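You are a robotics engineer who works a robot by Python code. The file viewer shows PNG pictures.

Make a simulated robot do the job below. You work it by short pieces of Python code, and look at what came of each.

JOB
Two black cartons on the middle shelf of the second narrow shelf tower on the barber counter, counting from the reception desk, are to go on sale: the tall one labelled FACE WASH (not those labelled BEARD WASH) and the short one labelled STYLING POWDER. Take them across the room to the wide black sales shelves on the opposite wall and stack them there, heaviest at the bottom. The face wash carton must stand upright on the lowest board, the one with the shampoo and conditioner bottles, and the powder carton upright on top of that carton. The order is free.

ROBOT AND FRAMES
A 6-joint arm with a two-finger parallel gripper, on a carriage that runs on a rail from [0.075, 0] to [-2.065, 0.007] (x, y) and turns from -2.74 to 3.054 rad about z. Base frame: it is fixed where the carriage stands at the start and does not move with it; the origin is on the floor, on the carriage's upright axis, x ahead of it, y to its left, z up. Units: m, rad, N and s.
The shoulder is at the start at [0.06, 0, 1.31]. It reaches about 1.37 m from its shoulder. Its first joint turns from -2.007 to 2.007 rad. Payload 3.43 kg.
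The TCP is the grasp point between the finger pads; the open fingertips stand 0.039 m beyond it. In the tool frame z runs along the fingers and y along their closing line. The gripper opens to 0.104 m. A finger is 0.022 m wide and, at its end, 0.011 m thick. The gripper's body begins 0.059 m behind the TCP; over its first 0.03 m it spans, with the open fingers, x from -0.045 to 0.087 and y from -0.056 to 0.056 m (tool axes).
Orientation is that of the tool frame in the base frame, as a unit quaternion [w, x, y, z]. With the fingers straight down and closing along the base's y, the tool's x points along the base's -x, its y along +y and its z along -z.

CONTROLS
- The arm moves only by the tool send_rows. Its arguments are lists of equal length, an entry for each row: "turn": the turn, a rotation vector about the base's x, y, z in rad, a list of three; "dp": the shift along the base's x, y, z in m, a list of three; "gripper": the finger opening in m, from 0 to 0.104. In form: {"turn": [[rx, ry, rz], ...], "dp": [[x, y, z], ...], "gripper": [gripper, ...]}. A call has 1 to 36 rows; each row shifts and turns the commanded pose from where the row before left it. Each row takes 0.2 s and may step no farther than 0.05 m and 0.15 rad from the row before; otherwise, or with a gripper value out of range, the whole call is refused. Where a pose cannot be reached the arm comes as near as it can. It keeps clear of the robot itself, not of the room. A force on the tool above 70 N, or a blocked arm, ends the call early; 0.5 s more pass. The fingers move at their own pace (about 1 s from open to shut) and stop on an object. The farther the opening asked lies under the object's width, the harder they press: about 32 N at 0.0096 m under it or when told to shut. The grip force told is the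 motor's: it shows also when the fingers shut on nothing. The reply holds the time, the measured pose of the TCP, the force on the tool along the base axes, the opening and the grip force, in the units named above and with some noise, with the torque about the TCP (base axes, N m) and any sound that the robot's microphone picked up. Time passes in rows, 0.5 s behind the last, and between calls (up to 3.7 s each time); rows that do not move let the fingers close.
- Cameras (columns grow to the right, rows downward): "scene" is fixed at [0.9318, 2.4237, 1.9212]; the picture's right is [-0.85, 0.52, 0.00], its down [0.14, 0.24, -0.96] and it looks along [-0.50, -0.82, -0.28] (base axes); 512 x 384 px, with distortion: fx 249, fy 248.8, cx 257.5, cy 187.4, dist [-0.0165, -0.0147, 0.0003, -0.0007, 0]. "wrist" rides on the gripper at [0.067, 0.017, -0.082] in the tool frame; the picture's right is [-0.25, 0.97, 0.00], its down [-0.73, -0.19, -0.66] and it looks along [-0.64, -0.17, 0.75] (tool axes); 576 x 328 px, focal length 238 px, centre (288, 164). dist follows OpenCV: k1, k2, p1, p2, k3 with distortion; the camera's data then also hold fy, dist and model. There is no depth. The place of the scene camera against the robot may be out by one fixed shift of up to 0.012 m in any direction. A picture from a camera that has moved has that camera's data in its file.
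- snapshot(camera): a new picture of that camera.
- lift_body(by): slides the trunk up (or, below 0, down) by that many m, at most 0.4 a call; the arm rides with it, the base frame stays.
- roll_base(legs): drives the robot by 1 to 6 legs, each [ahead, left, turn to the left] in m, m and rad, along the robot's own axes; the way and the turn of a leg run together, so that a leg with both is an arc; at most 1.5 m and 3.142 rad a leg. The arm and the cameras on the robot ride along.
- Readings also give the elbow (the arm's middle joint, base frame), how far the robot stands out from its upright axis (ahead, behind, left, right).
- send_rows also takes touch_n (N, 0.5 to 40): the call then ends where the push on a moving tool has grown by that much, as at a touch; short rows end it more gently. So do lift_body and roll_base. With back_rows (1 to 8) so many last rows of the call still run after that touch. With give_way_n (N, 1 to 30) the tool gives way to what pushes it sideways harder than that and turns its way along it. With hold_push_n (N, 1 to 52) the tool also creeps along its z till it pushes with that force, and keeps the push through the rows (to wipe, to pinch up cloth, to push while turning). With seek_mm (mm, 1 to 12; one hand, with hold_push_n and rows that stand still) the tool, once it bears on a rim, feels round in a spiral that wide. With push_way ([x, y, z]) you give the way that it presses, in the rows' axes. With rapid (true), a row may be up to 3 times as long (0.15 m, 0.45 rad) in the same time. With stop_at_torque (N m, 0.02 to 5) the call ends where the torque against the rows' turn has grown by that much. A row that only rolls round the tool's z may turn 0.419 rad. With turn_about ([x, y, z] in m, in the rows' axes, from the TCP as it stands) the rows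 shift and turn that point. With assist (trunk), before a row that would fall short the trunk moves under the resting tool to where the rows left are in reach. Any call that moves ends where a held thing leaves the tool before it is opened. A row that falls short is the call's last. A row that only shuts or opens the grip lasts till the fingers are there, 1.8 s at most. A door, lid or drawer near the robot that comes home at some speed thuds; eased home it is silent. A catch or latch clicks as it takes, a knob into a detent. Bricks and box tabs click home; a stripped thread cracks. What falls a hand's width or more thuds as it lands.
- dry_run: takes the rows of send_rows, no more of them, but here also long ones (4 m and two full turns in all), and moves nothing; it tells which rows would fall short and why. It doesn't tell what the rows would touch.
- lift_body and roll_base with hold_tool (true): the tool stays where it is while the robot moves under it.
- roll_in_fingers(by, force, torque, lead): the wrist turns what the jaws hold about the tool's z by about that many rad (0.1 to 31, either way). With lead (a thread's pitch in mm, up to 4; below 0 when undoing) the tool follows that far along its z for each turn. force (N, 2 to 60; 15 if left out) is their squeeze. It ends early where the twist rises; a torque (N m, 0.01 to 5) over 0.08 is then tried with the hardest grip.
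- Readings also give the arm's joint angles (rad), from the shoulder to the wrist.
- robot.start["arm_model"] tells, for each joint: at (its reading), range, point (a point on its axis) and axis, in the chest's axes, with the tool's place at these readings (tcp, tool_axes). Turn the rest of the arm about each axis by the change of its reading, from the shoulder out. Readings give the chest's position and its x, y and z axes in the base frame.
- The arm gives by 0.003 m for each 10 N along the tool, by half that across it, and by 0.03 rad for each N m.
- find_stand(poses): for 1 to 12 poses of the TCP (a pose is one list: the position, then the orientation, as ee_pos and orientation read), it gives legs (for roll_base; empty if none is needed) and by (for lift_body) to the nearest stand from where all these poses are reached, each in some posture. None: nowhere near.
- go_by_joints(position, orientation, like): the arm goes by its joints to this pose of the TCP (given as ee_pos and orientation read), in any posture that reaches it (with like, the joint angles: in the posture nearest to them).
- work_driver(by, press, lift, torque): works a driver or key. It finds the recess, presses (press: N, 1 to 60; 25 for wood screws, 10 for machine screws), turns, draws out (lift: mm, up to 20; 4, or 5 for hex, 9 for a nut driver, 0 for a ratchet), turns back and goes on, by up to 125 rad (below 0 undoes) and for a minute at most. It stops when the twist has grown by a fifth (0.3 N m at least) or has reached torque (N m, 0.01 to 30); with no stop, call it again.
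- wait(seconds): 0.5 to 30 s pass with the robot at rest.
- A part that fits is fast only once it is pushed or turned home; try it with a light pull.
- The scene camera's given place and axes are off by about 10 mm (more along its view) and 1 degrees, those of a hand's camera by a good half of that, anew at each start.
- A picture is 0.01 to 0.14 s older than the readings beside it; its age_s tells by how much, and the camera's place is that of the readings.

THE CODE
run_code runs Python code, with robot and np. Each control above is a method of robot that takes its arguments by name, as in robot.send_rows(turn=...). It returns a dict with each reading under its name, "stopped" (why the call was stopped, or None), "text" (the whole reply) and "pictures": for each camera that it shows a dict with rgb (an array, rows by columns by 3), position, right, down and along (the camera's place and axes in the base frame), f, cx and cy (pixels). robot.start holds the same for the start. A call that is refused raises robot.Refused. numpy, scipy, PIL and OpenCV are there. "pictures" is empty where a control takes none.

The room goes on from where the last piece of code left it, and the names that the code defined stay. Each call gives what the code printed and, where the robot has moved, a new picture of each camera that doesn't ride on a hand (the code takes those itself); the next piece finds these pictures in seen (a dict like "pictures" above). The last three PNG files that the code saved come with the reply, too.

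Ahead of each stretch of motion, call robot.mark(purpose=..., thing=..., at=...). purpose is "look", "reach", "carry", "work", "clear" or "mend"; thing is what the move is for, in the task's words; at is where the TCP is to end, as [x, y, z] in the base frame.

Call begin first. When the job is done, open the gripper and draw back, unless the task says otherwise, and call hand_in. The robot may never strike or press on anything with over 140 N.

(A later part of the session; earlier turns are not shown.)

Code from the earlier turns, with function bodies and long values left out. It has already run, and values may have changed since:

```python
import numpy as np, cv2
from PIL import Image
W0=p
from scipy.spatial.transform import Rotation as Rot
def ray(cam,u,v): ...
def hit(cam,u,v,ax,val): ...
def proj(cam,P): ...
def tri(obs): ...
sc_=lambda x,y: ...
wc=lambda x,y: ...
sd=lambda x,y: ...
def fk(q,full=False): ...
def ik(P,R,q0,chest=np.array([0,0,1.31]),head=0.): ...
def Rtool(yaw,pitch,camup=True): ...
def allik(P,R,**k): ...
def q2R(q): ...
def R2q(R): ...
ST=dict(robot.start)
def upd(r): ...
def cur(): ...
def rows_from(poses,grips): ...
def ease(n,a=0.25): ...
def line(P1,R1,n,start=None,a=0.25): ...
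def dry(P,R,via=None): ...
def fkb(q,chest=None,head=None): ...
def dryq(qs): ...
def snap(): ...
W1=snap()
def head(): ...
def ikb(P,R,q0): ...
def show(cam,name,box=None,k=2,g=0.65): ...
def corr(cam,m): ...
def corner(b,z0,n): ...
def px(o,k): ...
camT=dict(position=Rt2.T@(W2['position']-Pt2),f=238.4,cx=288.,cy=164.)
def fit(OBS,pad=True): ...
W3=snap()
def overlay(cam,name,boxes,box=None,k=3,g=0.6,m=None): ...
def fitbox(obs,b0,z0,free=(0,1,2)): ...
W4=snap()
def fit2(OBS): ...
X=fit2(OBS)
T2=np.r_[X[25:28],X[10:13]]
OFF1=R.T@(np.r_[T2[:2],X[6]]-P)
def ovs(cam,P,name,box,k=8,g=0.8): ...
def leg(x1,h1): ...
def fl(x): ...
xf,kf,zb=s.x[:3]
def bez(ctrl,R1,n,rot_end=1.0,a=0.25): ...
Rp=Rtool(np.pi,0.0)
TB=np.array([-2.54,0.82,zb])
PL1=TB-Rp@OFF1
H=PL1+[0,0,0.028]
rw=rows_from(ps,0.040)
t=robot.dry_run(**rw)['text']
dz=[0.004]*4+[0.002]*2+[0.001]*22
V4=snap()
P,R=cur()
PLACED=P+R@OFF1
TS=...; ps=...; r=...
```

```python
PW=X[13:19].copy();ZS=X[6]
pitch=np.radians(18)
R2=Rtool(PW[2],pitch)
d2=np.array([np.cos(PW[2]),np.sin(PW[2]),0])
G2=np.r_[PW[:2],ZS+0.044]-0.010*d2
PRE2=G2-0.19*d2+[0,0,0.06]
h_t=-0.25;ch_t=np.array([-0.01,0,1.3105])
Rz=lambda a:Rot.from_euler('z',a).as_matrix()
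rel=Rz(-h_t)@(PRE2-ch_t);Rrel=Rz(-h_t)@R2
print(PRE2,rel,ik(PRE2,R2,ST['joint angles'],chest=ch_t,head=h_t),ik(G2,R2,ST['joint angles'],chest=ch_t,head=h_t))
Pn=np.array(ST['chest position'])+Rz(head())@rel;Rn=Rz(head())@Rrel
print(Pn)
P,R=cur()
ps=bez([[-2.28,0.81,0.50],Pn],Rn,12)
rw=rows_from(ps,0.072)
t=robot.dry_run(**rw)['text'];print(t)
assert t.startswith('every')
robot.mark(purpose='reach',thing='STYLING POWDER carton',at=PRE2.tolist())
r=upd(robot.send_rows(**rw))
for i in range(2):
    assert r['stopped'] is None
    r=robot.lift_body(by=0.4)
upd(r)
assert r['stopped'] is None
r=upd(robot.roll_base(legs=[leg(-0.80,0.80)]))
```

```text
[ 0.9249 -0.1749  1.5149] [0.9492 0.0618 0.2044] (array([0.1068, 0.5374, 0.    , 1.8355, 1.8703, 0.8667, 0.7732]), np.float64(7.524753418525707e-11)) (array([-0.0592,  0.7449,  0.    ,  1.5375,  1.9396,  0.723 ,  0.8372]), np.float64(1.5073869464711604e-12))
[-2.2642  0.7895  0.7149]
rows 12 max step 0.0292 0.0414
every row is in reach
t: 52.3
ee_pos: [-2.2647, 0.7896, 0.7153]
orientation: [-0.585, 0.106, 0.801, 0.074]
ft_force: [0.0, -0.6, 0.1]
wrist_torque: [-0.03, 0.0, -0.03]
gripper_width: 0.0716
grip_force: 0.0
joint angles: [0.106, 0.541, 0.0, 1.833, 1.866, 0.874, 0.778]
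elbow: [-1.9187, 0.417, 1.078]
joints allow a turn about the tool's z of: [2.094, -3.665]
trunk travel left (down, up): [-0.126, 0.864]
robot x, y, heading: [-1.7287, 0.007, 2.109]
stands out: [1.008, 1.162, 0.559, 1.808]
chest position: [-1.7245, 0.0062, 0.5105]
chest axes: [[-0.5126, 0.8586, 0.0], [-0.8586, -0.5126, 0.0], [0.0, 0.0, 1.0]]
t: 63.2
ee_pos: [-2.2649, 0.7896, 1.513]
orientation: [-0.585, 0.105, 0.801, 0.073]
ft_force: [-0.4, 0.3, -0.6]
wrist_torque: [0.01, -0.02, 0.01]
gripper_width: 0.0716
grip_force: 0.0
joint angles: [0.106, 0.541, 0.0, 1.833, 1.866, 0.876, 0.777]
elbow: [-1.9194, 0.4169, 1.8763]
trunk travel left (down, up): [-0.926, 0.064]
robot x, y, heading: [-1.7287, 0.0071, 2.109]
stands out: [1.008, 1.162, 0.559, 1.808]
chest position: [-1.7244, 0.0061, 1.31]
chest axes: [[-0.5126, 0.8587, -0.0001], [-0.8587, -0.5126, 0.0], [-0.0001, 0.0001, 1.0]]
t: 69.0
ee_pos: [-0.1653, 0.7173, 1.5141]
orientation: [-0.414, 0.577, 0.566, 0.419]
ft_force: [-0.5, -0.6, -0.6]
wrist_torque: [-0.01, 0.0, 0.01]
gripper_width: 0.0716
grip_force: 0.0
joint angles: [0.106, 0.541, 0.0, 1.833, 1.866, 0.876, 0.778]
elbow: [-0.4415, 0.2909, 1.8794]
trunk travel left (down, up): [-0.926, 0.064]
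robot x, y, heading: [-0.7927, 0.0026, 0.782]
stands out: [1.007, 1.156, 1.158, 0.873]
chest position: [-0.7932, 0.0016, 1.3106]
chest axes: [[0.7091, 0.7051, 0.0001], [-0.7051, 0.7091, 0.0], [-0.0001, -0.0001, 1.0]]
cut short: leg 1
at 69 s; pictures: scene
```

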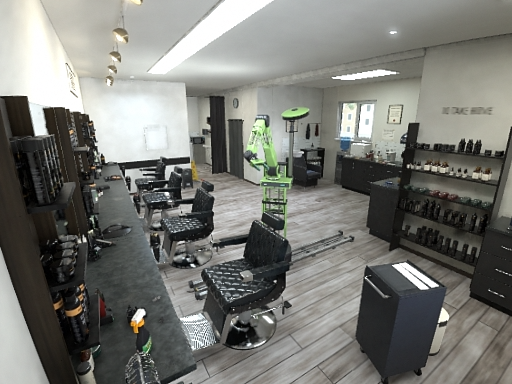

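```python
robot.mark(purpose='reach',thing='STYLING POWDER carton',at=PRE2.tolist())
r=upd(robot.roll_base(legs=[leg(-0.015,-0.24)]))
W8=snap()
overlay(W8,'a.png',[(PW,ZS)],None,2)
overlay(W8,'b.png',[(PW,ZS)],(220,20,380,160),7,0.5)
```

```text
t: 74.0
ee_pos: [0.9488, -0.169, 1.5135]
orientation: [-0.157, 0.78, 0.21, 0.568]
ft_force: [0.2, -0.3, -0.8]
wrist_torque: [0.0, -0.01, -0.01]
gripper_width: 0.0716
grip_force: 0.0
joint angles: [0.106, 0.541, 0.0, 1.833, 1.866, 0.876, 0.778]
elbow: [0.4397, -0.1507, 1.8763]
trunk travel left (down, up): [-0.926, 0.064]
robot x, y, heading: [0.0127, 0.0022, -0.239]
stands out: [1.007, 2.274, 0.398, 0.678]
chest position: [0.0118, -0.0011, 1.3107]
chest axes: [[0.9706, -0.2406, -0.0001], [0.2406, 0.9706, 0.0001], [0.0, -0.0001, 1.0]]
cut short: leg 1
at 74 s; pictures: scene, a.png, b.png
```

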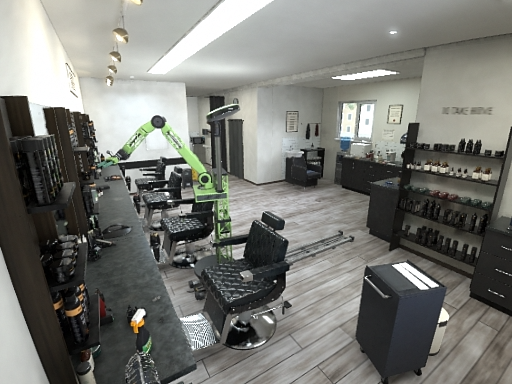

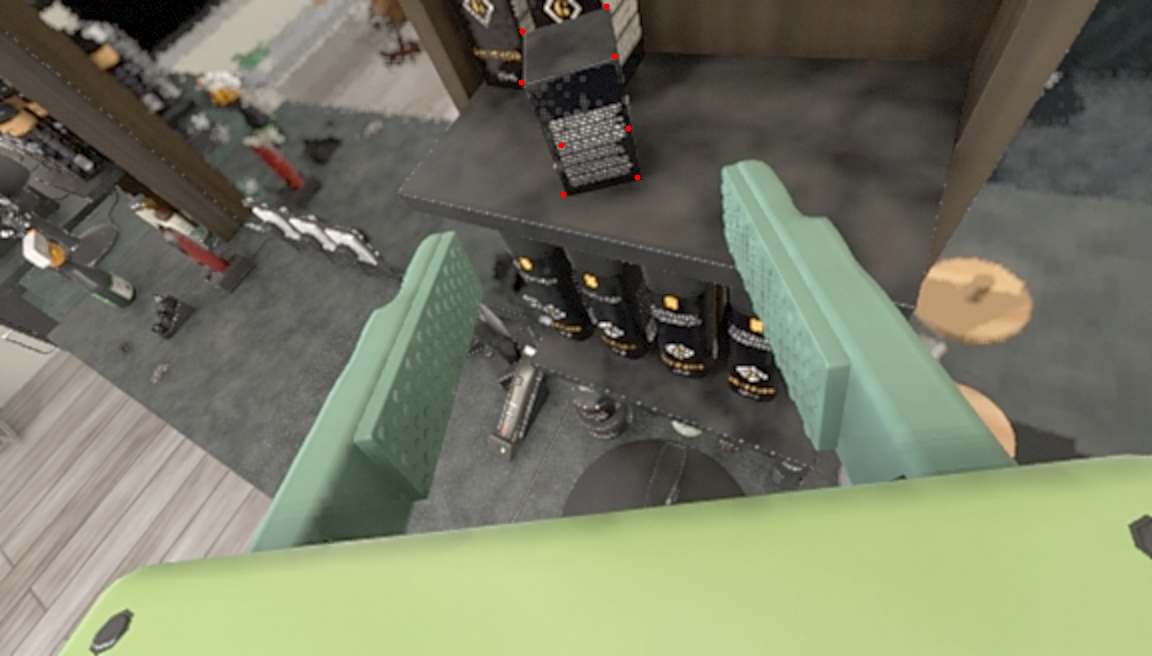

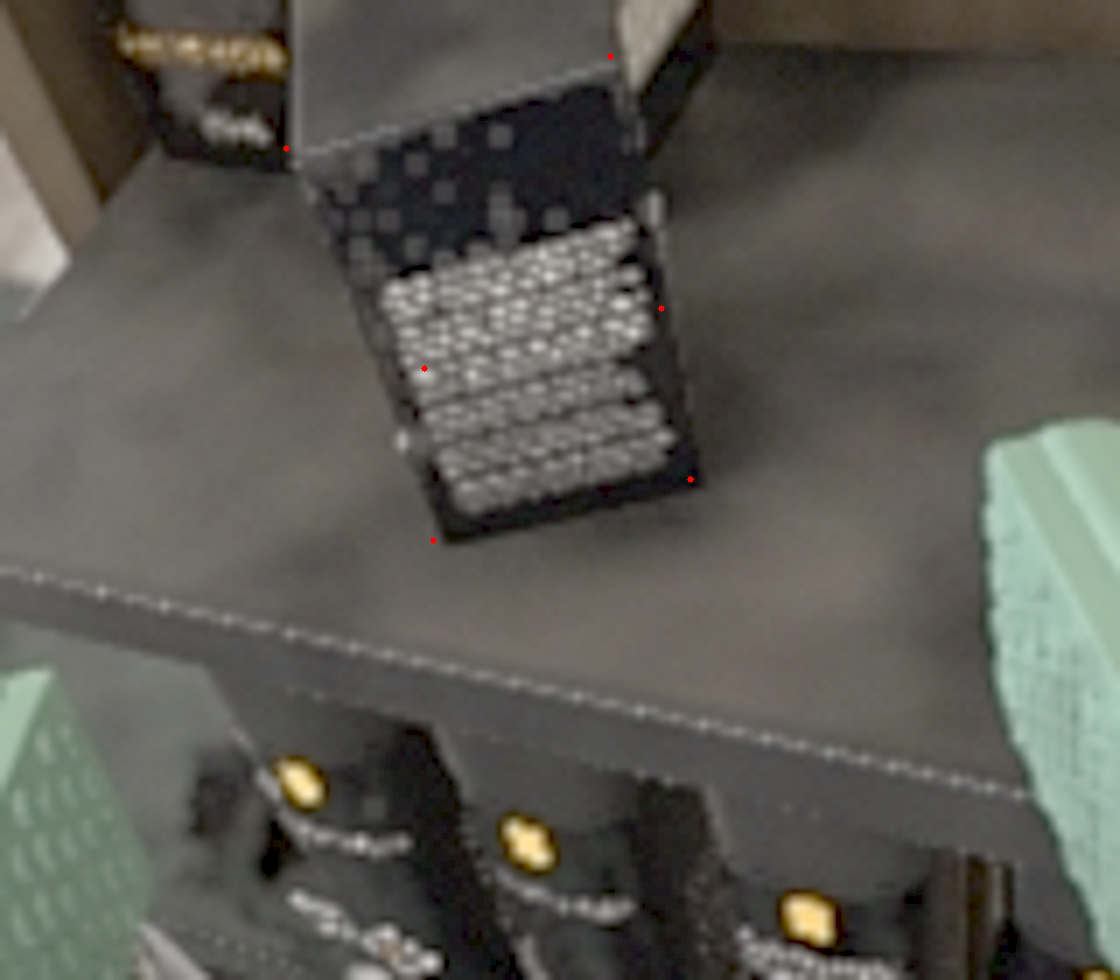

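```python
Q=px((220,20),7)
PW=fitbox([(W8,'FLB',Q(445,546)),(W8,'FRB',Q(703,487)),(W8,'FLT',Q(294,160)),(W8,'FRT',Q(618,62))],PW,ZS)
R2=Rtool(PW[2],pitch);d2=np.array([np.cos(PW[2]),np.sin(PW[2]),0])
G2=np.r_[PW[:2],ZS+0.044]-0.010*d2
robot.mark(purpose='reach',thing='STYLING POWDER carton',at=G2.tolist())
r=upd(robot.send_rows(**rows_from(line(G2-0.075*R2[:,2],R2,7),0.072)))
W9=snap()
overlay(W9,'a.png',[(PW,ZS)],(170,0,430,260),4,0.55)
```

```text
[ 1.0975 -0.0782  0.5268  0.043   0.0434  0.0706] [-0.5  0.4 -0.5 -0.1  0.3 -0.4  0.5  0.1]
rows 7 max step 0.0171 0.0014
t: 76.0
ee_pos: [1.0275, -0.1179, 1.4787]
orientation: [-0.152, 0.781, 0.21, 0.568]
ft_force: [0.6, -0.6, 0.1]
wrist_torque: [0.02, 0.0, -0.02]
gripper_width: 0.0716
grip_force: 0.1
joint angles: [0.014, 0.639, 0.0, 1.714, 1.936, 0.801, 0.77]
elbow: [0.5063, -0.1273, 1.8363]
joints allow a turn about the tool's z of: [2.094, -3.665]
trunk travel left (down, up): [-0.926, 0.064]
robot x, y, heading: [0.0127, 0.0022, -0.239]
stands out: [1.072, 2.274, 0.398, 0.678]
chest position: [0.0117, -0.001, 1.3107]
chest axes: [[0.9706, -0.2406, 0.0], [0.2406, 0.9706, 0.0001], [-0.0001, -0.0001, 1.0]]
at 76 s; pictures: scene, a.png
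```

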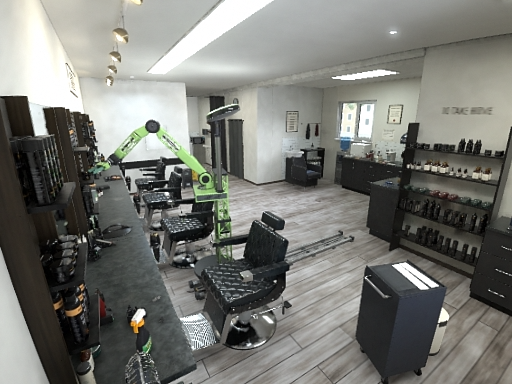

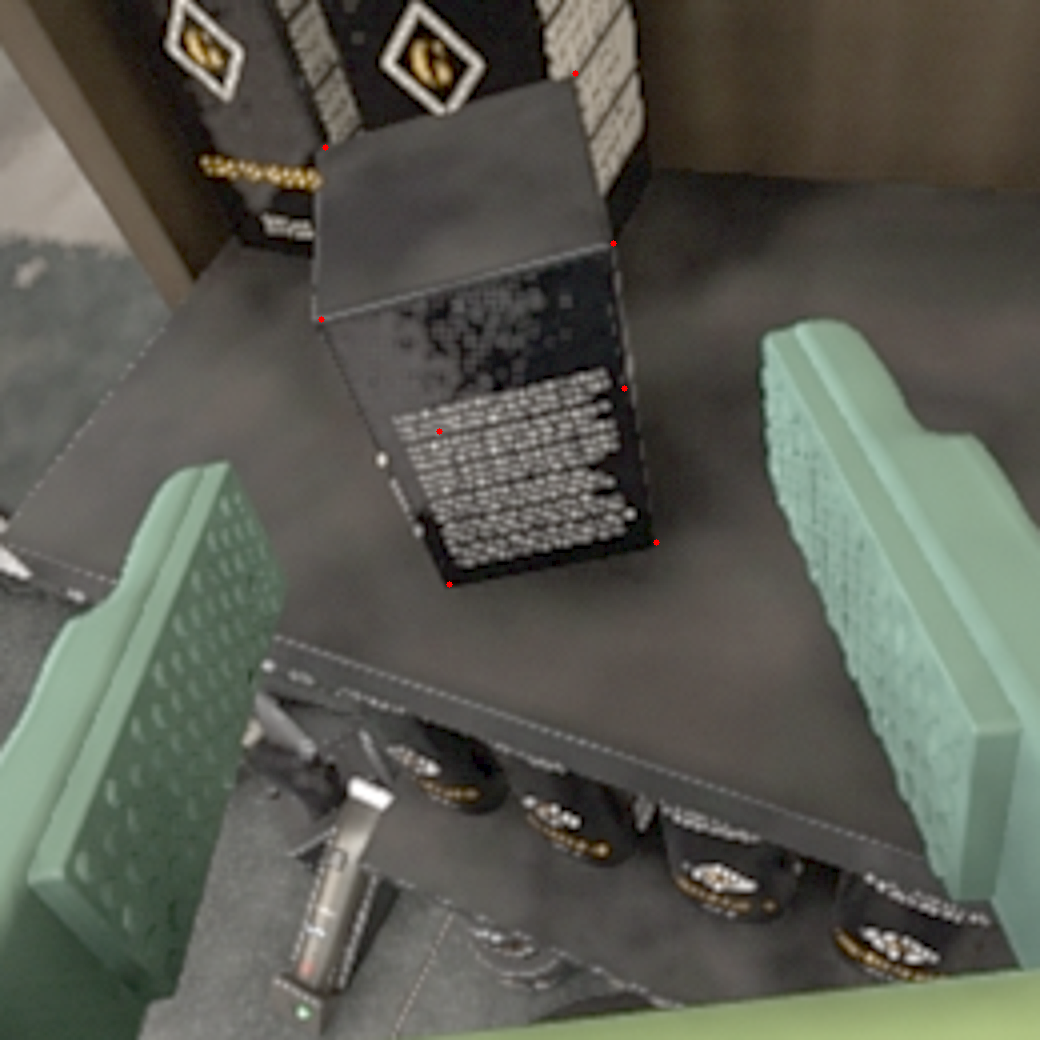

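```python
robot.mark(purpose='reach',thing='STYLING POWDER carton',at=G2.tolist())
r=upd(robot.send_rows(**rows_from(line(G2,R2,7),[0.072]*3+[0.068,0.064,0.060,0.060]),touch_n=5))
assert r['stopped'] is None
r=upd(robot.send_rows(**rows_from([(G2,R2)]*3,[0.048,0.036,0.036])))
P,R=cur();GRIP2=(P.copy(),R.copy())
W10=snap()
overlay(W10,'a.png',[(PW,ZS)],(170,0,430,260),4,0.55)
```

```text
rows 7 max step 0.0128 0.0005
t: 79.5
ee_pos: [1.0906, -0.0815, 1.4545]
orientation: [-0.153, 0.782, 0.211, 0.567]
ft_force: [-0.4, -1.1, 0.0]
wrist_torque: [0.04, 0.02, -0.01]
gripper_width: 0.0595
grip_force: 0.0
joint angles: [-0.044, 0.721, 0.0, 1.595, 1.951, 0.747, 0.801]
elbow: [0.5493, -0.1097, 1.799]
joints allow a turn about the tool's z of: [2.094, -3.665]
trunk travel left (down, up): [-0.926, 0.064]
robot x, y, heading: [0.0128, 0.0022, -0.239]
stands out: [1.117, 2.274, 0.398, 0.678]
chest position: [0.0117, -0.001, 1.3108]
chest axes: [[0.9706, -0.2407, 0.0001], [0.2407, 0.9706, 0.0001], [-0.0001, -0.0001, 1.0]]
rows 3 max step 0.0025 0.0019
t: 80.6
ee_pos: [1.0892, -0.0831, 1.4557]
orientation: [-0.153, 0.782, 0.211, 0.567]
ft_force: [-0.7, -0.6, -0.4]
mean force: [-0.19, -0.21, -0.17]
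wrist_torque: [0.0, 0.02, -0.02]
gripper_width: 0.0434
grip_force: 19.1
joint angles: [-0.042, 0.719, 0.0, 1.597, 1.95, 0.749, 0.801]
elbow: [0.5507, -0.1125, 1.8012]
joints allow a turn about the tool's z of: [2.094, -3.665]
trunk travel left (down, up): [-0.926, 0.064]
robot x, y, heading: [0.0128, 0.0022, -0.239]
stands out: [1.108, 2.274, 0.398, 0.678]
chest position: [0.0118, -0.0009, 1.3107]
chest axes: [[0.9706, -0.2406, 0.0], [0.2406, 0.9706, 0.0], [0.0, 0.0, 1.0]]
at 81 s; pictures: scene, a.png
```

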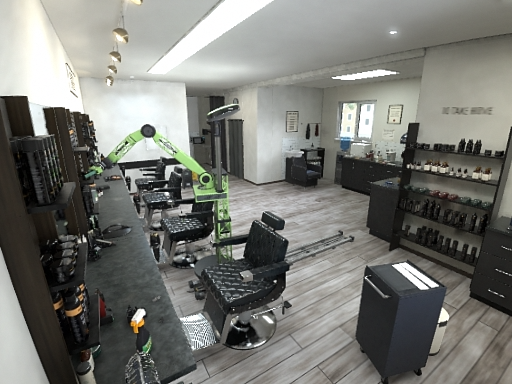

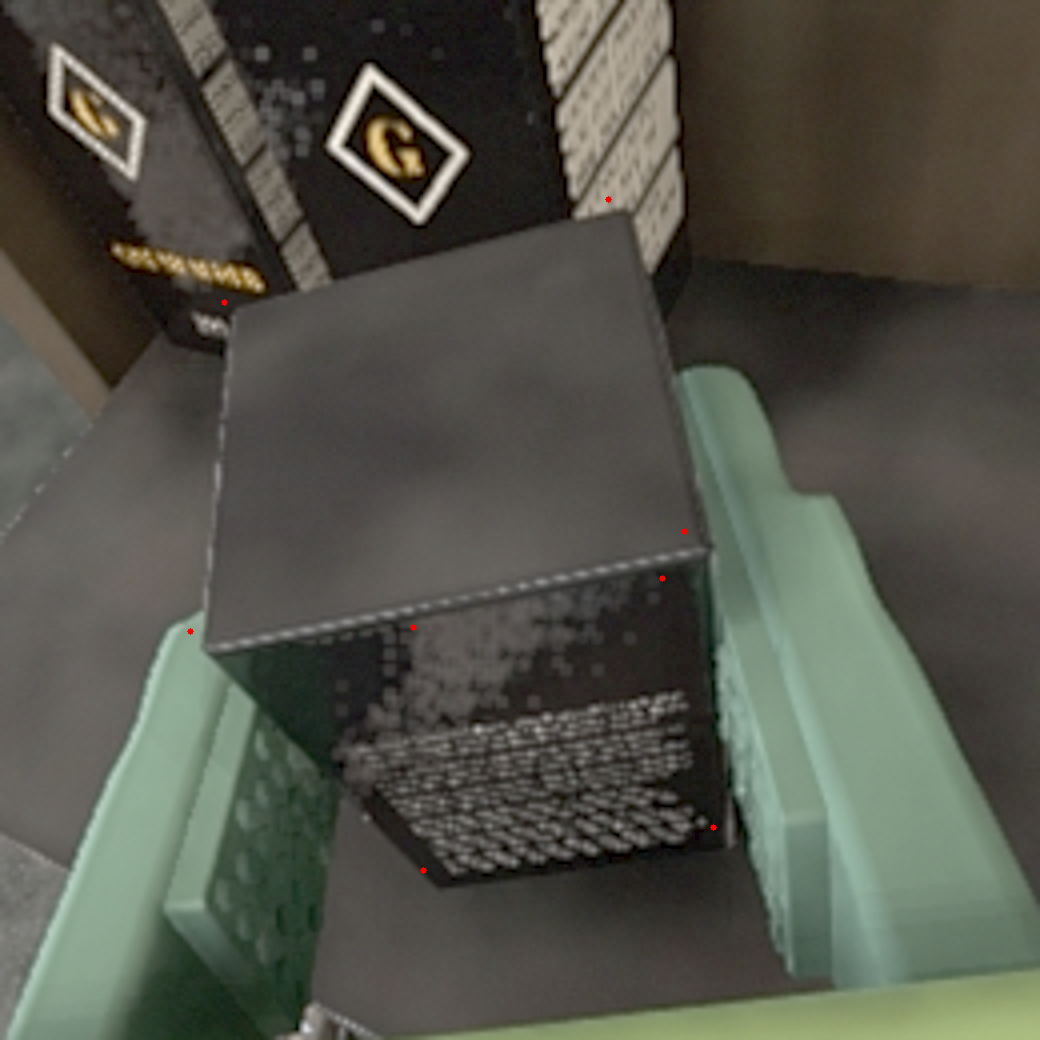

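```python
Q=px((170,0),4)
PWg=fitbox([(W10,'FLB',Q(438,888)),(W10,'FRB',Q(733,848)),(W10,'FLT',Q(203,648)),(W10,'FRT',Q(712,547)),(W10,'BRT',Q(630,209)),(W10,'BLT',Q(234,307))],PW,ZS)
P,R=GRIP2
OFF2=R.T@(np.r_[PWg[:2],ZS]-P);print('base centre in tool',OFF2)
Pout=P-0.15*d2+[0,0,0.035]
robot.mark(purpose='carry',thing='STYLING POWDER carton',at=Pout.tolist())
ps=bez([P+[0,0,0.03],P-0.03*d2+[0,0,0.035],Pout],R,10)
r=upd(robot.send_rows(**rows_from(ps,0.036)))
W11=snap();show(W11,'a.png')
assert r['stopped'] is None and ST['gripper_width']>0.041
robot.mark(purpose='carry',thing='STYLING POWDER carton',at=[-2.27,0.82,1.49])
r=upd(robot.roll_base(legs=[leg(-0.78,0.78)]))
```

```text
[ 1.0964 -0.0809  0.5254  0.043   0.0434  0.0706] [-0.8 -1.1 -1.  -1.6  0.9  0.5 -0.   0.9 -0.2 -0.1  1.   1.3]
base centre in tool [-0.0403  0.0017  0.0209]
rows 10 max step 0.0202 0.0
t: 82.9
ee_pos: [0.9572, -0.1601, 1.49]
orientation: [-0.153, 0.782, 0.211, 0.566]
ft_force: [0.8, -0.4, -0.1]
wrist_torque: [-0.03, -0.02, -0.02]
gripper_width: 0.0434
grip_force: 19.2
joint angles: [0.093, 0.567, 0.0, 1.841, 1.906, 0.869, 0.728]
elbow: [0.4585, -0.1485, 1.8672]
joints allow a turn about the tool's z of: [2.269, -3.665]
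trunk travel left (down, up): [-0.926, 0.064]
robot x, y, heading: [0.0128, 0.0022, -0.239]
stands out: [0.999, 2.274, 0.398, 0.678]
chest position: [0.0117, -0.001, 1.3107]
chest axes: [[0.9706, -0.2406, 0.0001], [0.2406, 0.9706, 0.0001], [-0.0001, -0.0001, 1.0]]
t: 87.5
ee_pos: [-0.1157, 0.7119, 1.4907]
orientation: [-0.406, 0.584, 0.56, 0.425]
ft_force: [-0.5, -0.1, -1.4]
wrist_torque: [-0.01, 0.02, 0.02]
gripper_width: 0.0434
grip_force: 20.2
joint angles: [0.093, 0.565, 0.0, 1.841, 1.904, 0.869, 0.728]
elbow: [-0.3924, 0.2964, 1.8675]
trunk travel left (down, up): [-0.926, 0.064]
robot x, y, heading: [-0.7584, 0.0061, 0.759]
stands out: [0.999, 1.205, 1.157, 0.832]
chest position: [-0.7596, 0.0027, 1.3113]
chest axes: [[0.7263, 0.6874, -0.0001], [-0.6874, 0.7263, -0.0002], [-0.0001, 0.0002, 1.0]]
cut short: leg 1
at 88 s; pictures: scene, a.png
```

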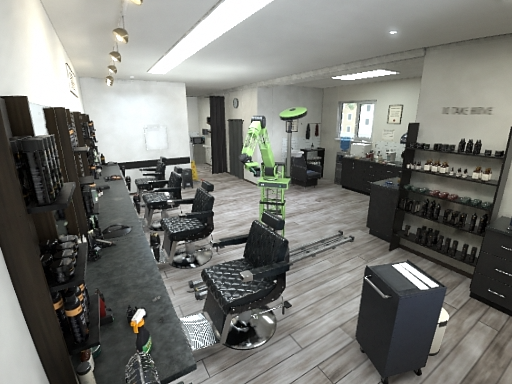

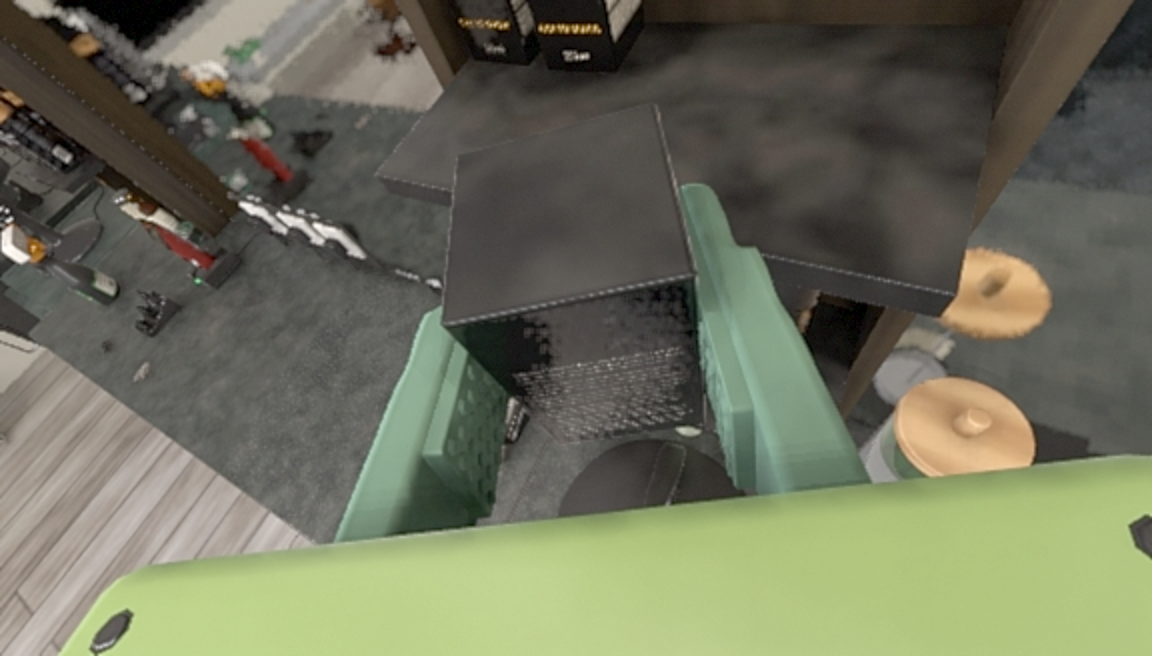

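```python
robot.mark(purpose='carry',thing='STYLING POWDER carton',at=[-2.27,0.82,0.69])
r=upd(robot.roll_base(legs=[leg(-1.75,2.05)]))
assert r['stopped'] is None and ST['ee_pos'][0]>-2.36
for i in range(2):
    r=robot.lift_body(by=-0.4)
    assert r['stopped'] is None
upd(r)
V6=snap()
overlay(V6,'a.png',[(TS,PLACED[2])],None,2)
```

```text
t: 93.3
ee_pos: [-2.2438, 0.8164, 1.491]
orientation: [-0.58, 0.127, 0.8, 0.093]
ft_force: [-0.1, -0.6, -1.1]
wrist_torque: [-0.03, 0.0, 0.02]
gripper_width: 0.0434
grip_force: 19.6
joint angles: [0.093, 0.565, 0.0, 1.841, 1.904, 0.869, 0.728]
elbow: [-1.9159, 0.4386, 1.8706]
trunk travel left (down, up): [-0.926, 0.064]
robot x, y, heading: [-1.7314, 0.0047, 2.058]
stands out: [0.999, 1.079, 0.561, 1.86]
chest position: [-1.7303, 0.0051, 1.3114]
chest axes: [[-0.4681, 0.8837, -0.0002], [-0.8837, -0.4681, -0.0001], [-0.0002, 0.0001, 1.0]]
cut short: leg 1
t: 104.2
ee_pos: [-2.2428, 0.8164, 0.6918]
orientation: [-0.58, 0.127, 0.8, 0.092]
ft_force: [0.0, -1.1, -0.1]
wrist_torque: [-0.01, -0.03, -0.01]
gripper_width: 0.0434
grip_force: 20.3
joint angles: [0.093, 0.569, 0.0, 1.841, 1.908, 0.871, 0.724]
elbow: [-1.9184, 0.4374, 1.0709]
trunk travel left (down, up): [-0.126, 0.864]
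robot x, y, heading: [-1.7316, 0.0047, 2.058]
stands out: [0.999, 1.079, 0.56, 1.86]
chest position: [-1.7323, 0.0058, 0.5131]
chest axes: [[-0.4682, 0.8836, 0.0], [-0.8836, -0.4682, 0.0], [0.0, 0.0, 1.0]]
at 104 s; pictures: scene, a.png
```

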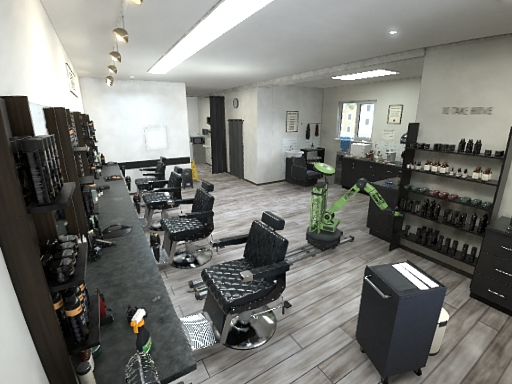

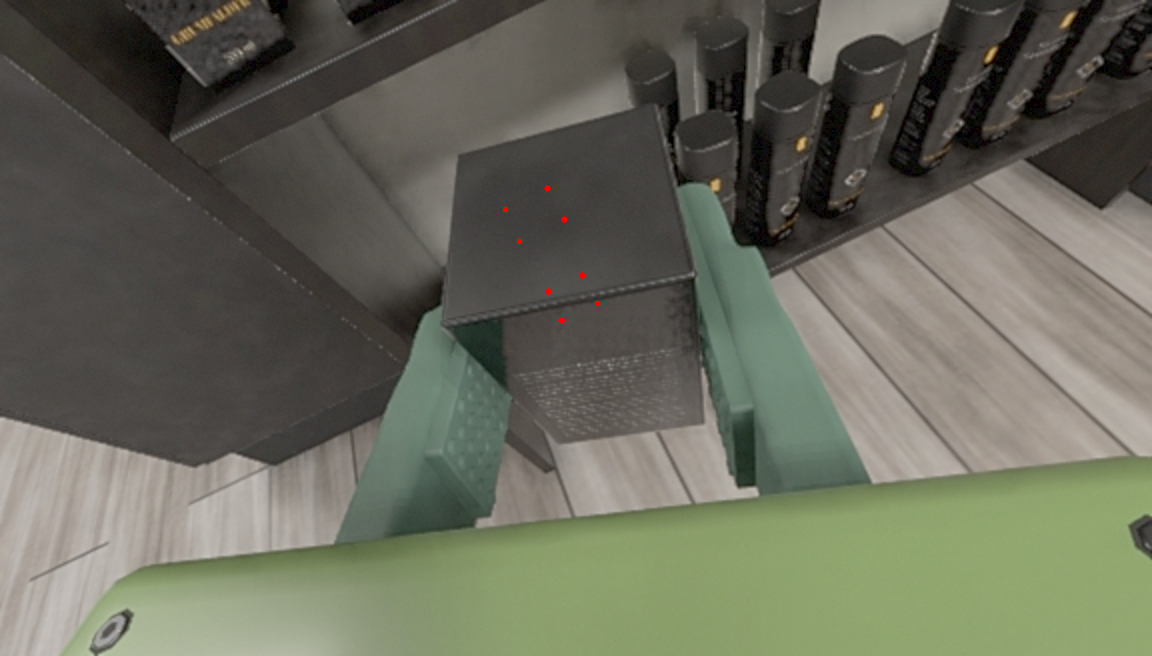

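```python
Rs=Rz(np.pi-PWg[2])@GRIP2[1]
OFF2c=OFF2*[1,0,1]
TOP=np.array([PLACED[0],0.8198,PLACED[2]+T2[5]])
PL2=TOP-Rs@OFF2c;print(PL2,Rs[:,2])
def camat(P,R):
    c=dict(camT);c['position']=P+R@camT['position']
    for k in('right','down','along'):c[k]=R@camT[k]
    return corr(c,X[:6])
Pw=np.array([-2.30,0.82,PL2[2]+0.022])
print((2*proj(camat(Pw,Rs),np.array([corner(TS,PLACED[2],n) for n in('FLT','FRT','BLT','BRT')]))).round())
ps=bez([[-2.25,0.82,Pw[2]+0.01],Pw],Rs,10)
rw=rows_from(ps,0.036)
t=robot.dry_run(**rw)['text'];print(t)
assert t.startswith('every')
robot.mark(purpose='carry',thing='STYLING POWDER carton',at=PL2.tolist())
r=upd(robot.send_rows(**rw))
V7=snap()
overlay(V7,'a.png',[(TS,PLACED[2])],None,2)
overlay(V7,'b.png',[(TS,PLACED[2])],(240,0,350,90),10)
```

```text
[-2.5322  0.8198  0.4953] [-0.9505 -0.0016 -0.3109]
[[548.  70.]
 [629.  46.]
 [545.  26.]
 [620.   3.]]
rows 10 max step 0.0234 0.0384
every row is in reach
t: 106.5
ee_pos: [-2.3005, 0.8209, 0.5165]
orientation: [-0.587, 0.0, 0.809, 0.001]
ft_force: [-0.1, -0.6, 0.0]
wrist_torque: [-0.04, 0.01, 0.02]
gripper_width: 0.0434
grip_force: 19.4
joint angles: [0.072, 0.833, 0.0, 1.73, 1.745, 1.08, 0.6]
elbow: [-1.9779, 0.5549, 0.9415]
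joints allow a turn about the tool's z of: [2.269, -3.491]
trunk travel left (down, up): [-0.126, 0.864]
robot x, y, heading: [-1.7315, 0.0047, 2.058]
stands out: [1.028, 1.079, 0.56, 1.86]
chest position: [-1.7323, 0.0058, 0.5131]
chest axes: [[-0.4681, 0.8837, -0.0001], [-0.8837, -0.4681, 0.0], [0.0, 0.0001, 1.0]]
at 107 s; pictures: scene, a.png, b.png
```

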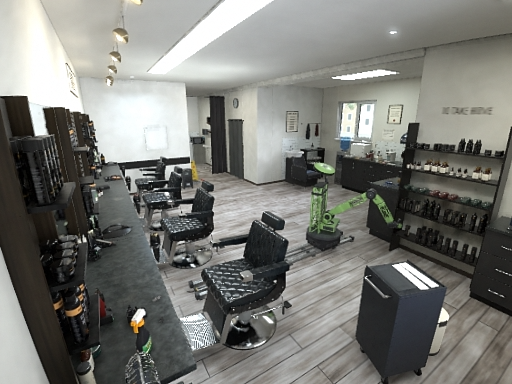

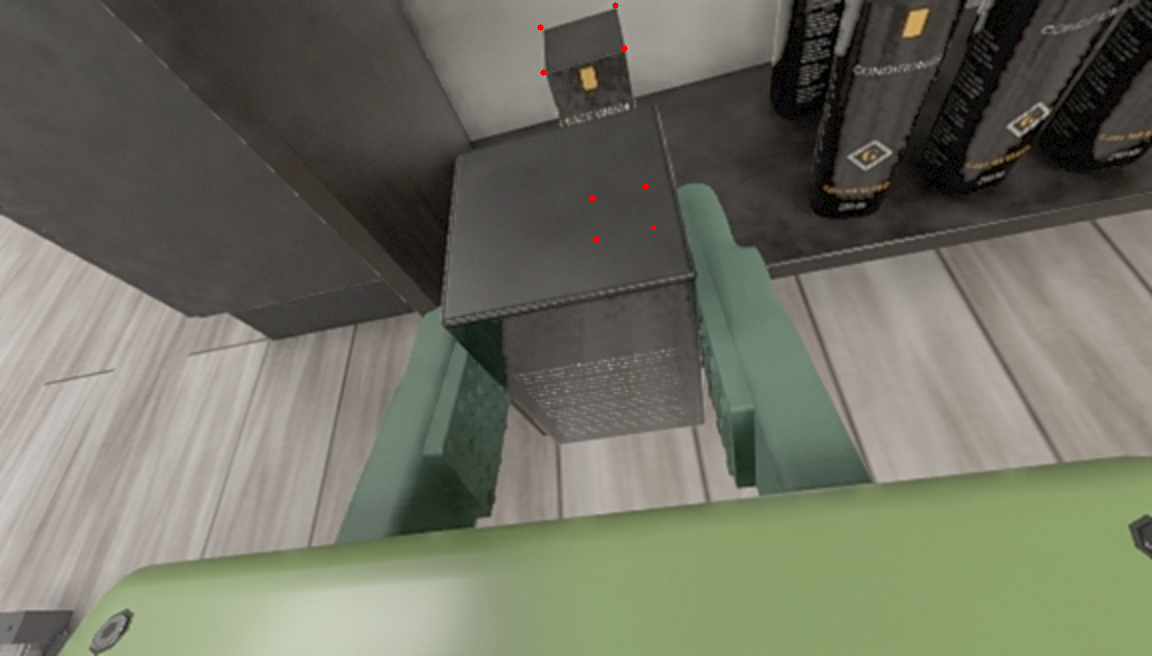

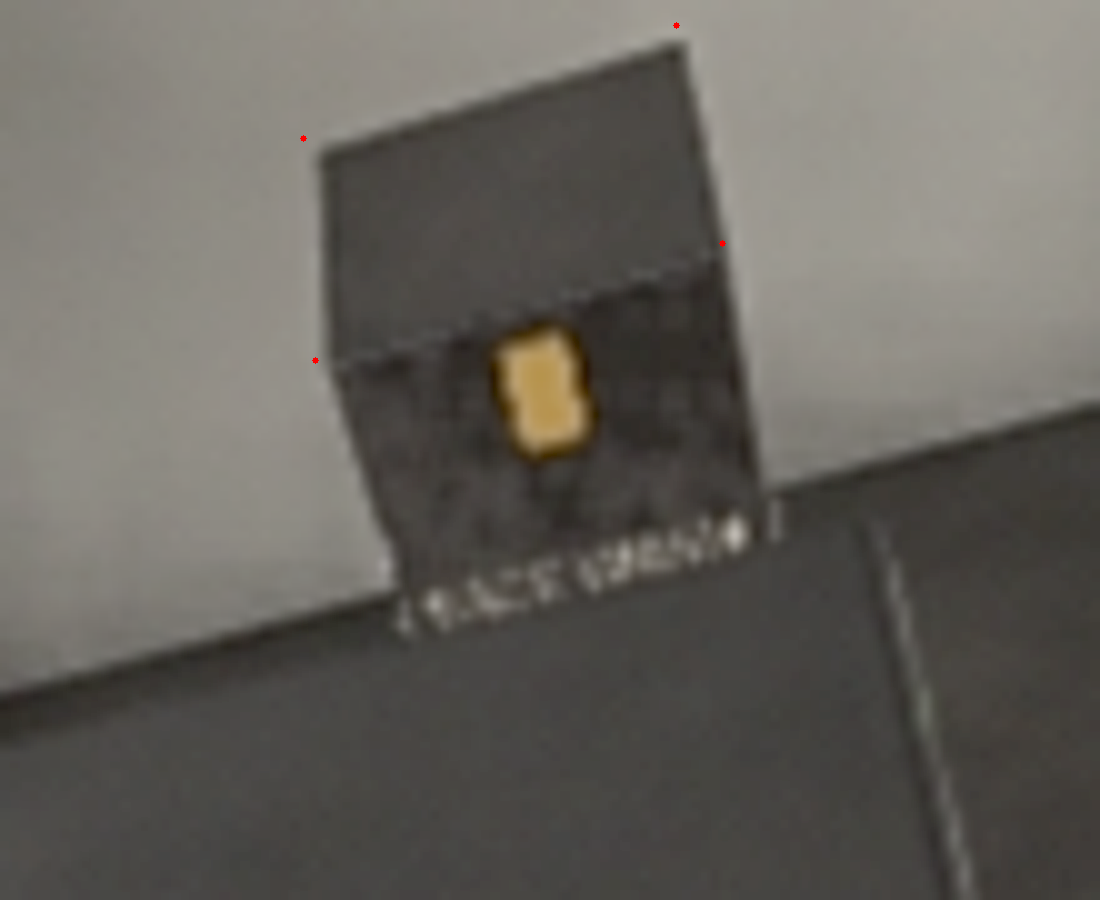

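```python
robot.mark(purpose='carry',thing='STYLING POWDER carton',at=PL2.tolist())
H=PL2+[0,0,0.012]
r=upd(robot.send_rows(**rows_from(bez([[PL2[0]+0.03,PL2[1],PL2[2]+0.022],H],Rs,12,a=0.35),0.036)))
V8=snap()
overlay(V8,'a.png',[(TS,PLACED[2])],(170,0,430,260),4,0.55)
```

```text
rows 12 max step 0.0259 0.0004
t: 109.4
ee_pos: [-2.5337, 0.8181, 0.5076]
orientation: [-0.586, -0.001, 0.81, 0.0]
ft_force: [-0.2, 0.4, 0.9]
wrist_torque: [-0.01, 0.02, 0.04]
gripper_width: 0.0434
grip_force: 19.7
joint angles: [-0.155, 0.962, 0.0, 1.4, 1.808, 0.901, 0.803]
elbow: [-2.1149, 0.5348, 0.8698]
joints allow a turn about the tool's z of: [2.094, -3.84]
trunk travel left (down, up): [-0.126, 0.864]
robot x, y, heading: [-1.7316, 0.0047, 2.058]
stands out: [1.135, 1.079, 0.56, 1.86]
chest position: [-1.7323, 0.0058, 0.5131]
chest axes: [[-0.4682, 0.8836, 0.0], [-0.8836, -0.4682, 0.0], [0.0, 0.0, 1.0]]
at 109 s; pictures: scene, a.png
```

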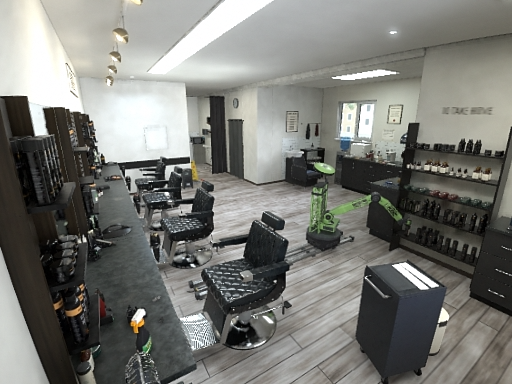

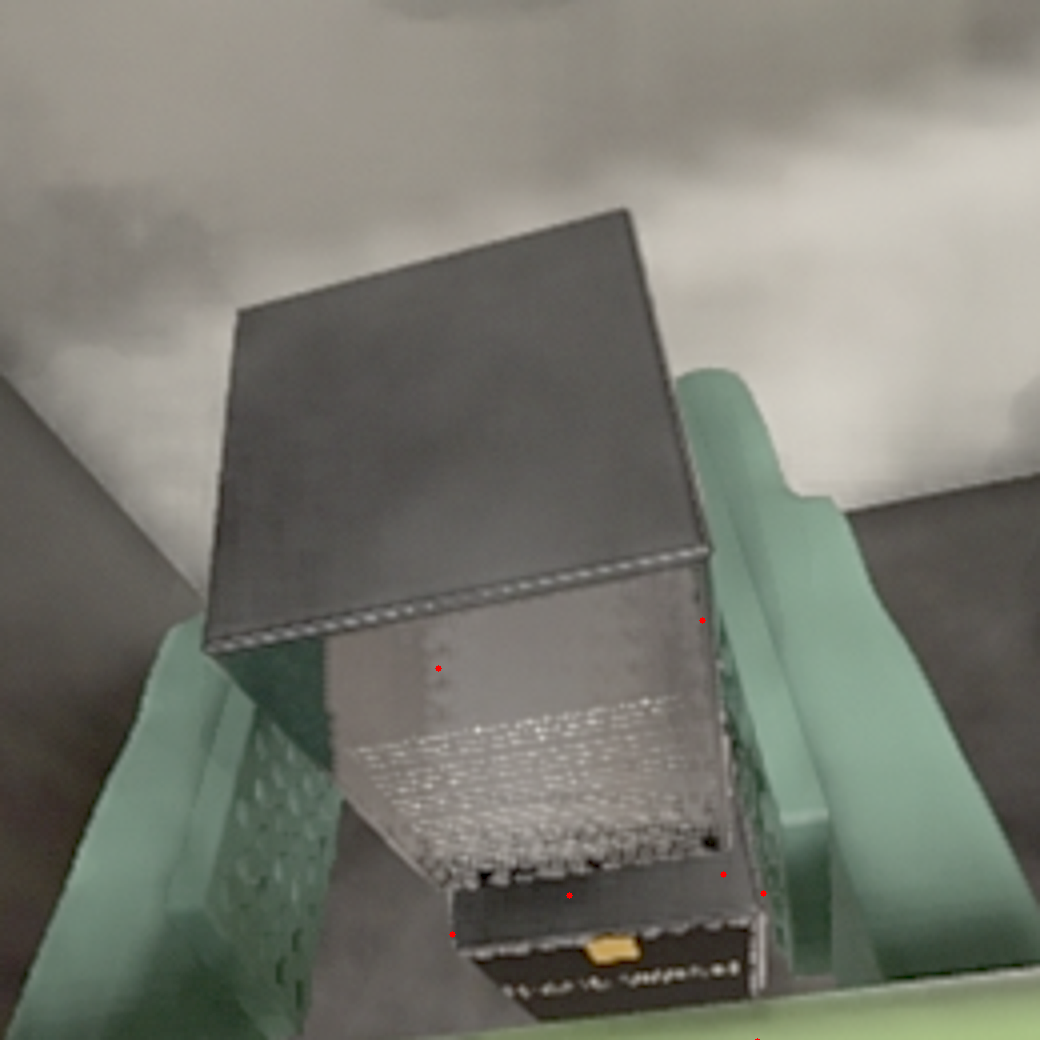

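```python
v8=corr(V8,X[:6]);P,R=cur()
for z in(0.4475,0.449,0.4505):
    a,b=hit(v8,*Q(456,956),2,z),hit(v8,*Q(765,912),2,z);print(z,a,b,np.linalg.norm(a-b))
zp=(P+R@OFF2)[2]
a,b=hit(v8,*Q(440,889),2,zp),hit(v8,*Q(733,848),2,zp);print('powder front bottom',a,b,np.linalg.norm(a-b))
Q7=px((240,0),10);Q5=px((0,0),2)
fitbox([(V7,'FLT',Q7(332,372)),(V7,'FRT',Q7(724,258)),(V7,'BRT',Q7(686,42)),(V7,'BLT',Q7(320,153)),(V8,'FLT',Q(456,956)),(V8,'FRT',Q(765,912))],TS,PLACED[2],free=(0,1,2,4,5))
```

```text
0.4475 [-2.5126  0.7961  0.4475] [-2.5132  0.8444  0.4475] 0.04831153281647516
0.449 [-2.5122  0.7965  0.449 ] [-2.5128  0.8443  0.449 ] 0.0478286710960747
0.4505 [-2.5118  0.7969  0.4505] [-2.5124  0.8442  0.4505] 0.04734580937567424
powder front bottom [-2.5188  0.7981  0.4627] [-2.5187  0.841   0.4627] 0.042923802367127825
[-2.5366  0.8209  3.1379  0.0481  0.0483  0.1514] [-1.3  0.5  0.5  0.3 -0.3 -0.  -1.1  0.1 -0.  -0.9  1.1  0.3]
at 109 s; pictures: none, as the robot has not moved
```

```python
robot.mark(purpose='carry',thing='STYLING POWDER carton',at=(P+[0.0033,0.0008,-0.0135]).tolist())
dp=[[0.0011,0.0003,-0.003]]*3+[[0,0,-0.001]]*13
r=upd(robot.send_rows(turn=[[0,0,0]]*len(dp),dp=dp,gripper=[0.036]*len(dp),touch_n=2.0))
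r=upd(robot.wait(seconds=0.5))
V9=snap();show(V9,'a.png',(170,0,430,270),4,0.55)
```

```text
t: 111.4
ee_pos: [-2.5292, 0.8196, 0.4959]
orientation: [-0.586, -0.001, 0.81, 0.0]
ft_force: [-0.8, 0.2, -0.1]
wrist_torque: [-0.03, 0.0, -0.01]
gripper_width: 0.0434
grip_force: 19.9
joint angles: [-0.152, 0.974, 0.0, 1.405, 1.819, 0.908, 0.782]
elbow: [-2.1147, 0.5395, 0.8617]
joints allow a turn about the tool's z of: [2.094, -3.665]
trunk travel left (down, up): [-0.128, 0.862]
robot x, y, heading: [-1.7316, 0.0047, 2.058]
stands out: [1.134, 1.079, 0.56, 1.86]
chest position: [-1.7323, 0.0058, 0.513]
chest axes: [[-0.4682, 0.8836, 0.0], [-0.8836, -0.4682, 0.0], [0.0, 0.0, 1.0]]
stopped in row 8: the force on the tool changed by as much as was asked; the commanded pose now lies on the row's line, as far along as the tool got
t: 111.9
ee_pos: [-2.5292, 0.8196, 0.4959]
orientation: [-0.586, -0.001, 0.81, 0.0]
ft_force: [0.7, -0.7, 1.2]
mean force: [0.11, -0.18, 0.2]
wrist_torque: [0.01, 0.02, 0.03]
gripper_width: 0.0434
grip_force: 19.7
joint angles: [-0.152, 0.974, 0.0, 1.405, 1.819, 0.908, 0.782]
elbow: [-2.1147, 0.5395, 0.8617]
trunk travel left (down, up): [-0.128, 0.862]
robot x, y, heading: [-1.7316, 0.0047, 2.058]
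stands out: [1.134, 1.079, 0.56, 1.86]
chest position: [-1.7323, 0.0058, 0.513]
chest axes: [[-0.4682, 0.8836, 0.0], [-0.8836, -0.4682, 0.0], [0.0, 0.0, 1.0]]
at 112 s; pictures: scene, a.png
```

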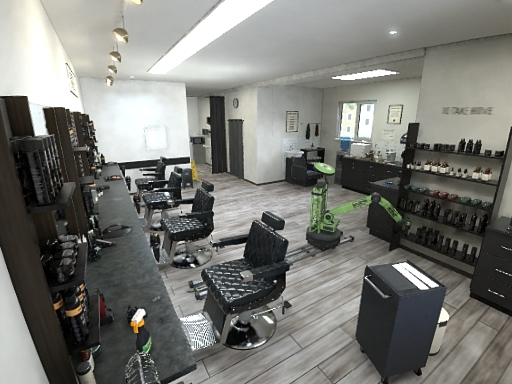

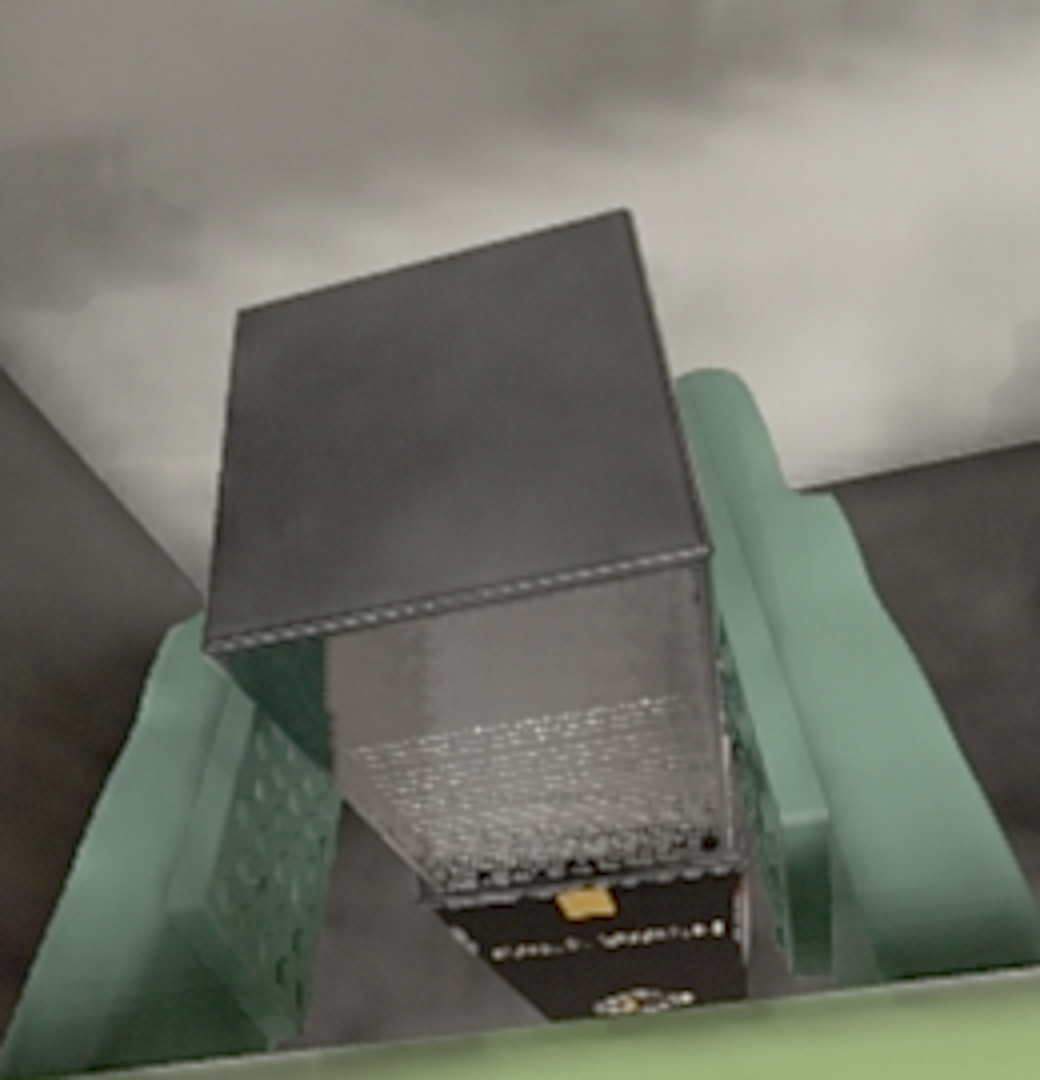

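```python
P,R=cur()
Pend=P+[0.22,0,0.03]
robot.mark(purpose='clear',thing='STYLING POWDER carton',at=Pend.tolist())
ps=[(P,R)]*3+bez([P+[0.08,0,0.005],Pend],R,11)
r=upd(robot.send_rows(**rows_from(ps,[0.052,0.068,0.082]+list(np.linspace(0.088,0.104,4))+[0.104]*7)))
V10=snap();show(V10,'a.png')
```

```text
rows 14 max step 0.0245 0.0
t: 115.8
ee_pos: [-2.3083, 0.8207, 0.5233]
orientation: [-0.588, -0.004, 0.809, -0.001]
ft_force: [0.0, 1.1, -0.4]
wrist_torque: [0.01, -0.01, 0.03]
gripper_width: 0.104
grip_force: 0.1
joint angles: [0.063, 0.829, 0.0, 1.716, 1.735, 1.08, 0.618]
elbow: [-1.9835, 0.5532, 0.9459]
joints allow a turn about the tool's z of: [2.269, -3.491]
trunk travel left (down, up): [-0.128, 0.862]
robot x, y, heading: [-1.7316, 0.0047, 2.058]
stands out: [1.064, 1.079, 0.56, 1.86]
chest position: [-1.7323, 0.0058, 0.513]
chest axes: [[-0.4682, 0.8836, -0.0001], [-0.8836, -0.4682, 0.0], [0.0, 0.0001, 1.0]]
at 116 s; pictures: scene, a.png
```

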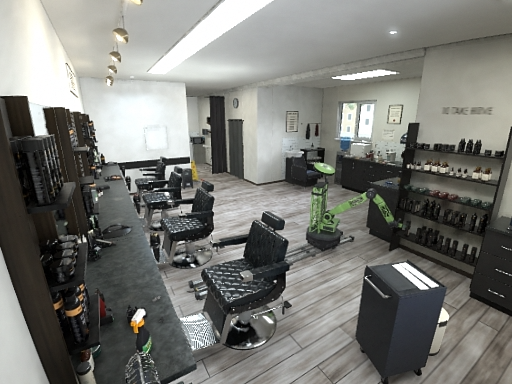

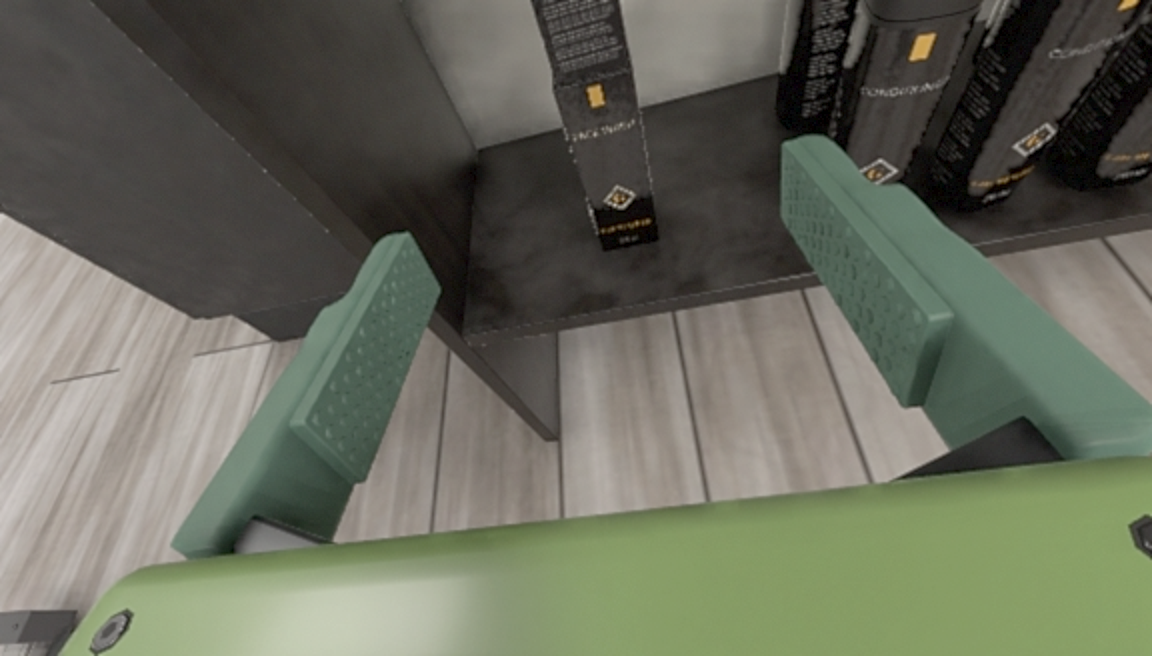

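```python
V11=snap()
tb=np.r_[-2.5368,0.8205,np.pi,T2[3:]];pb=np.r_[-2.5366,0.8198,np.pi,PW[3:]]
overlay(V11,'a.png',[(tb,PLACED[2]),(pb,PLACED[2]+0.152)],(230,0,370,140),7)
show(robot.snapshot(camera='scene')['pictures']['scene'],'b.png',(370,190,470,280),10,0.55)
def face(cam,ns,b):
    src=proj(corr(cam,X[:6]),np.array([corner(b,ZS,n) for n in ns])).astype(np.float32)-0.5
    M=cv2.getPerspectiveTransform(src,np.float32([[20,20],[280,20],[280,440],[20,440]]))
    return cv2.warpPerspective(cam['rgb'],M,(300,460),flags=cv2.INTER_CUBIC)
b=X[13:19]
im=np.hstack([face(W0,('BLT','FLT','FLB','BLB'),b),face(W1,('BLT','FLT','FLB','BLB'),b),face(W3,('FRT','BRT','BRB','FRB'),b),face(W4,('FRT','BRT','BRB','FRB'),b)])
Image.fromarray(((im/255.)**0.6*255).astype(np.uint8)).save('c.png')
```

```text
at 116 s; pictures: a.png, b.png, c.png
```

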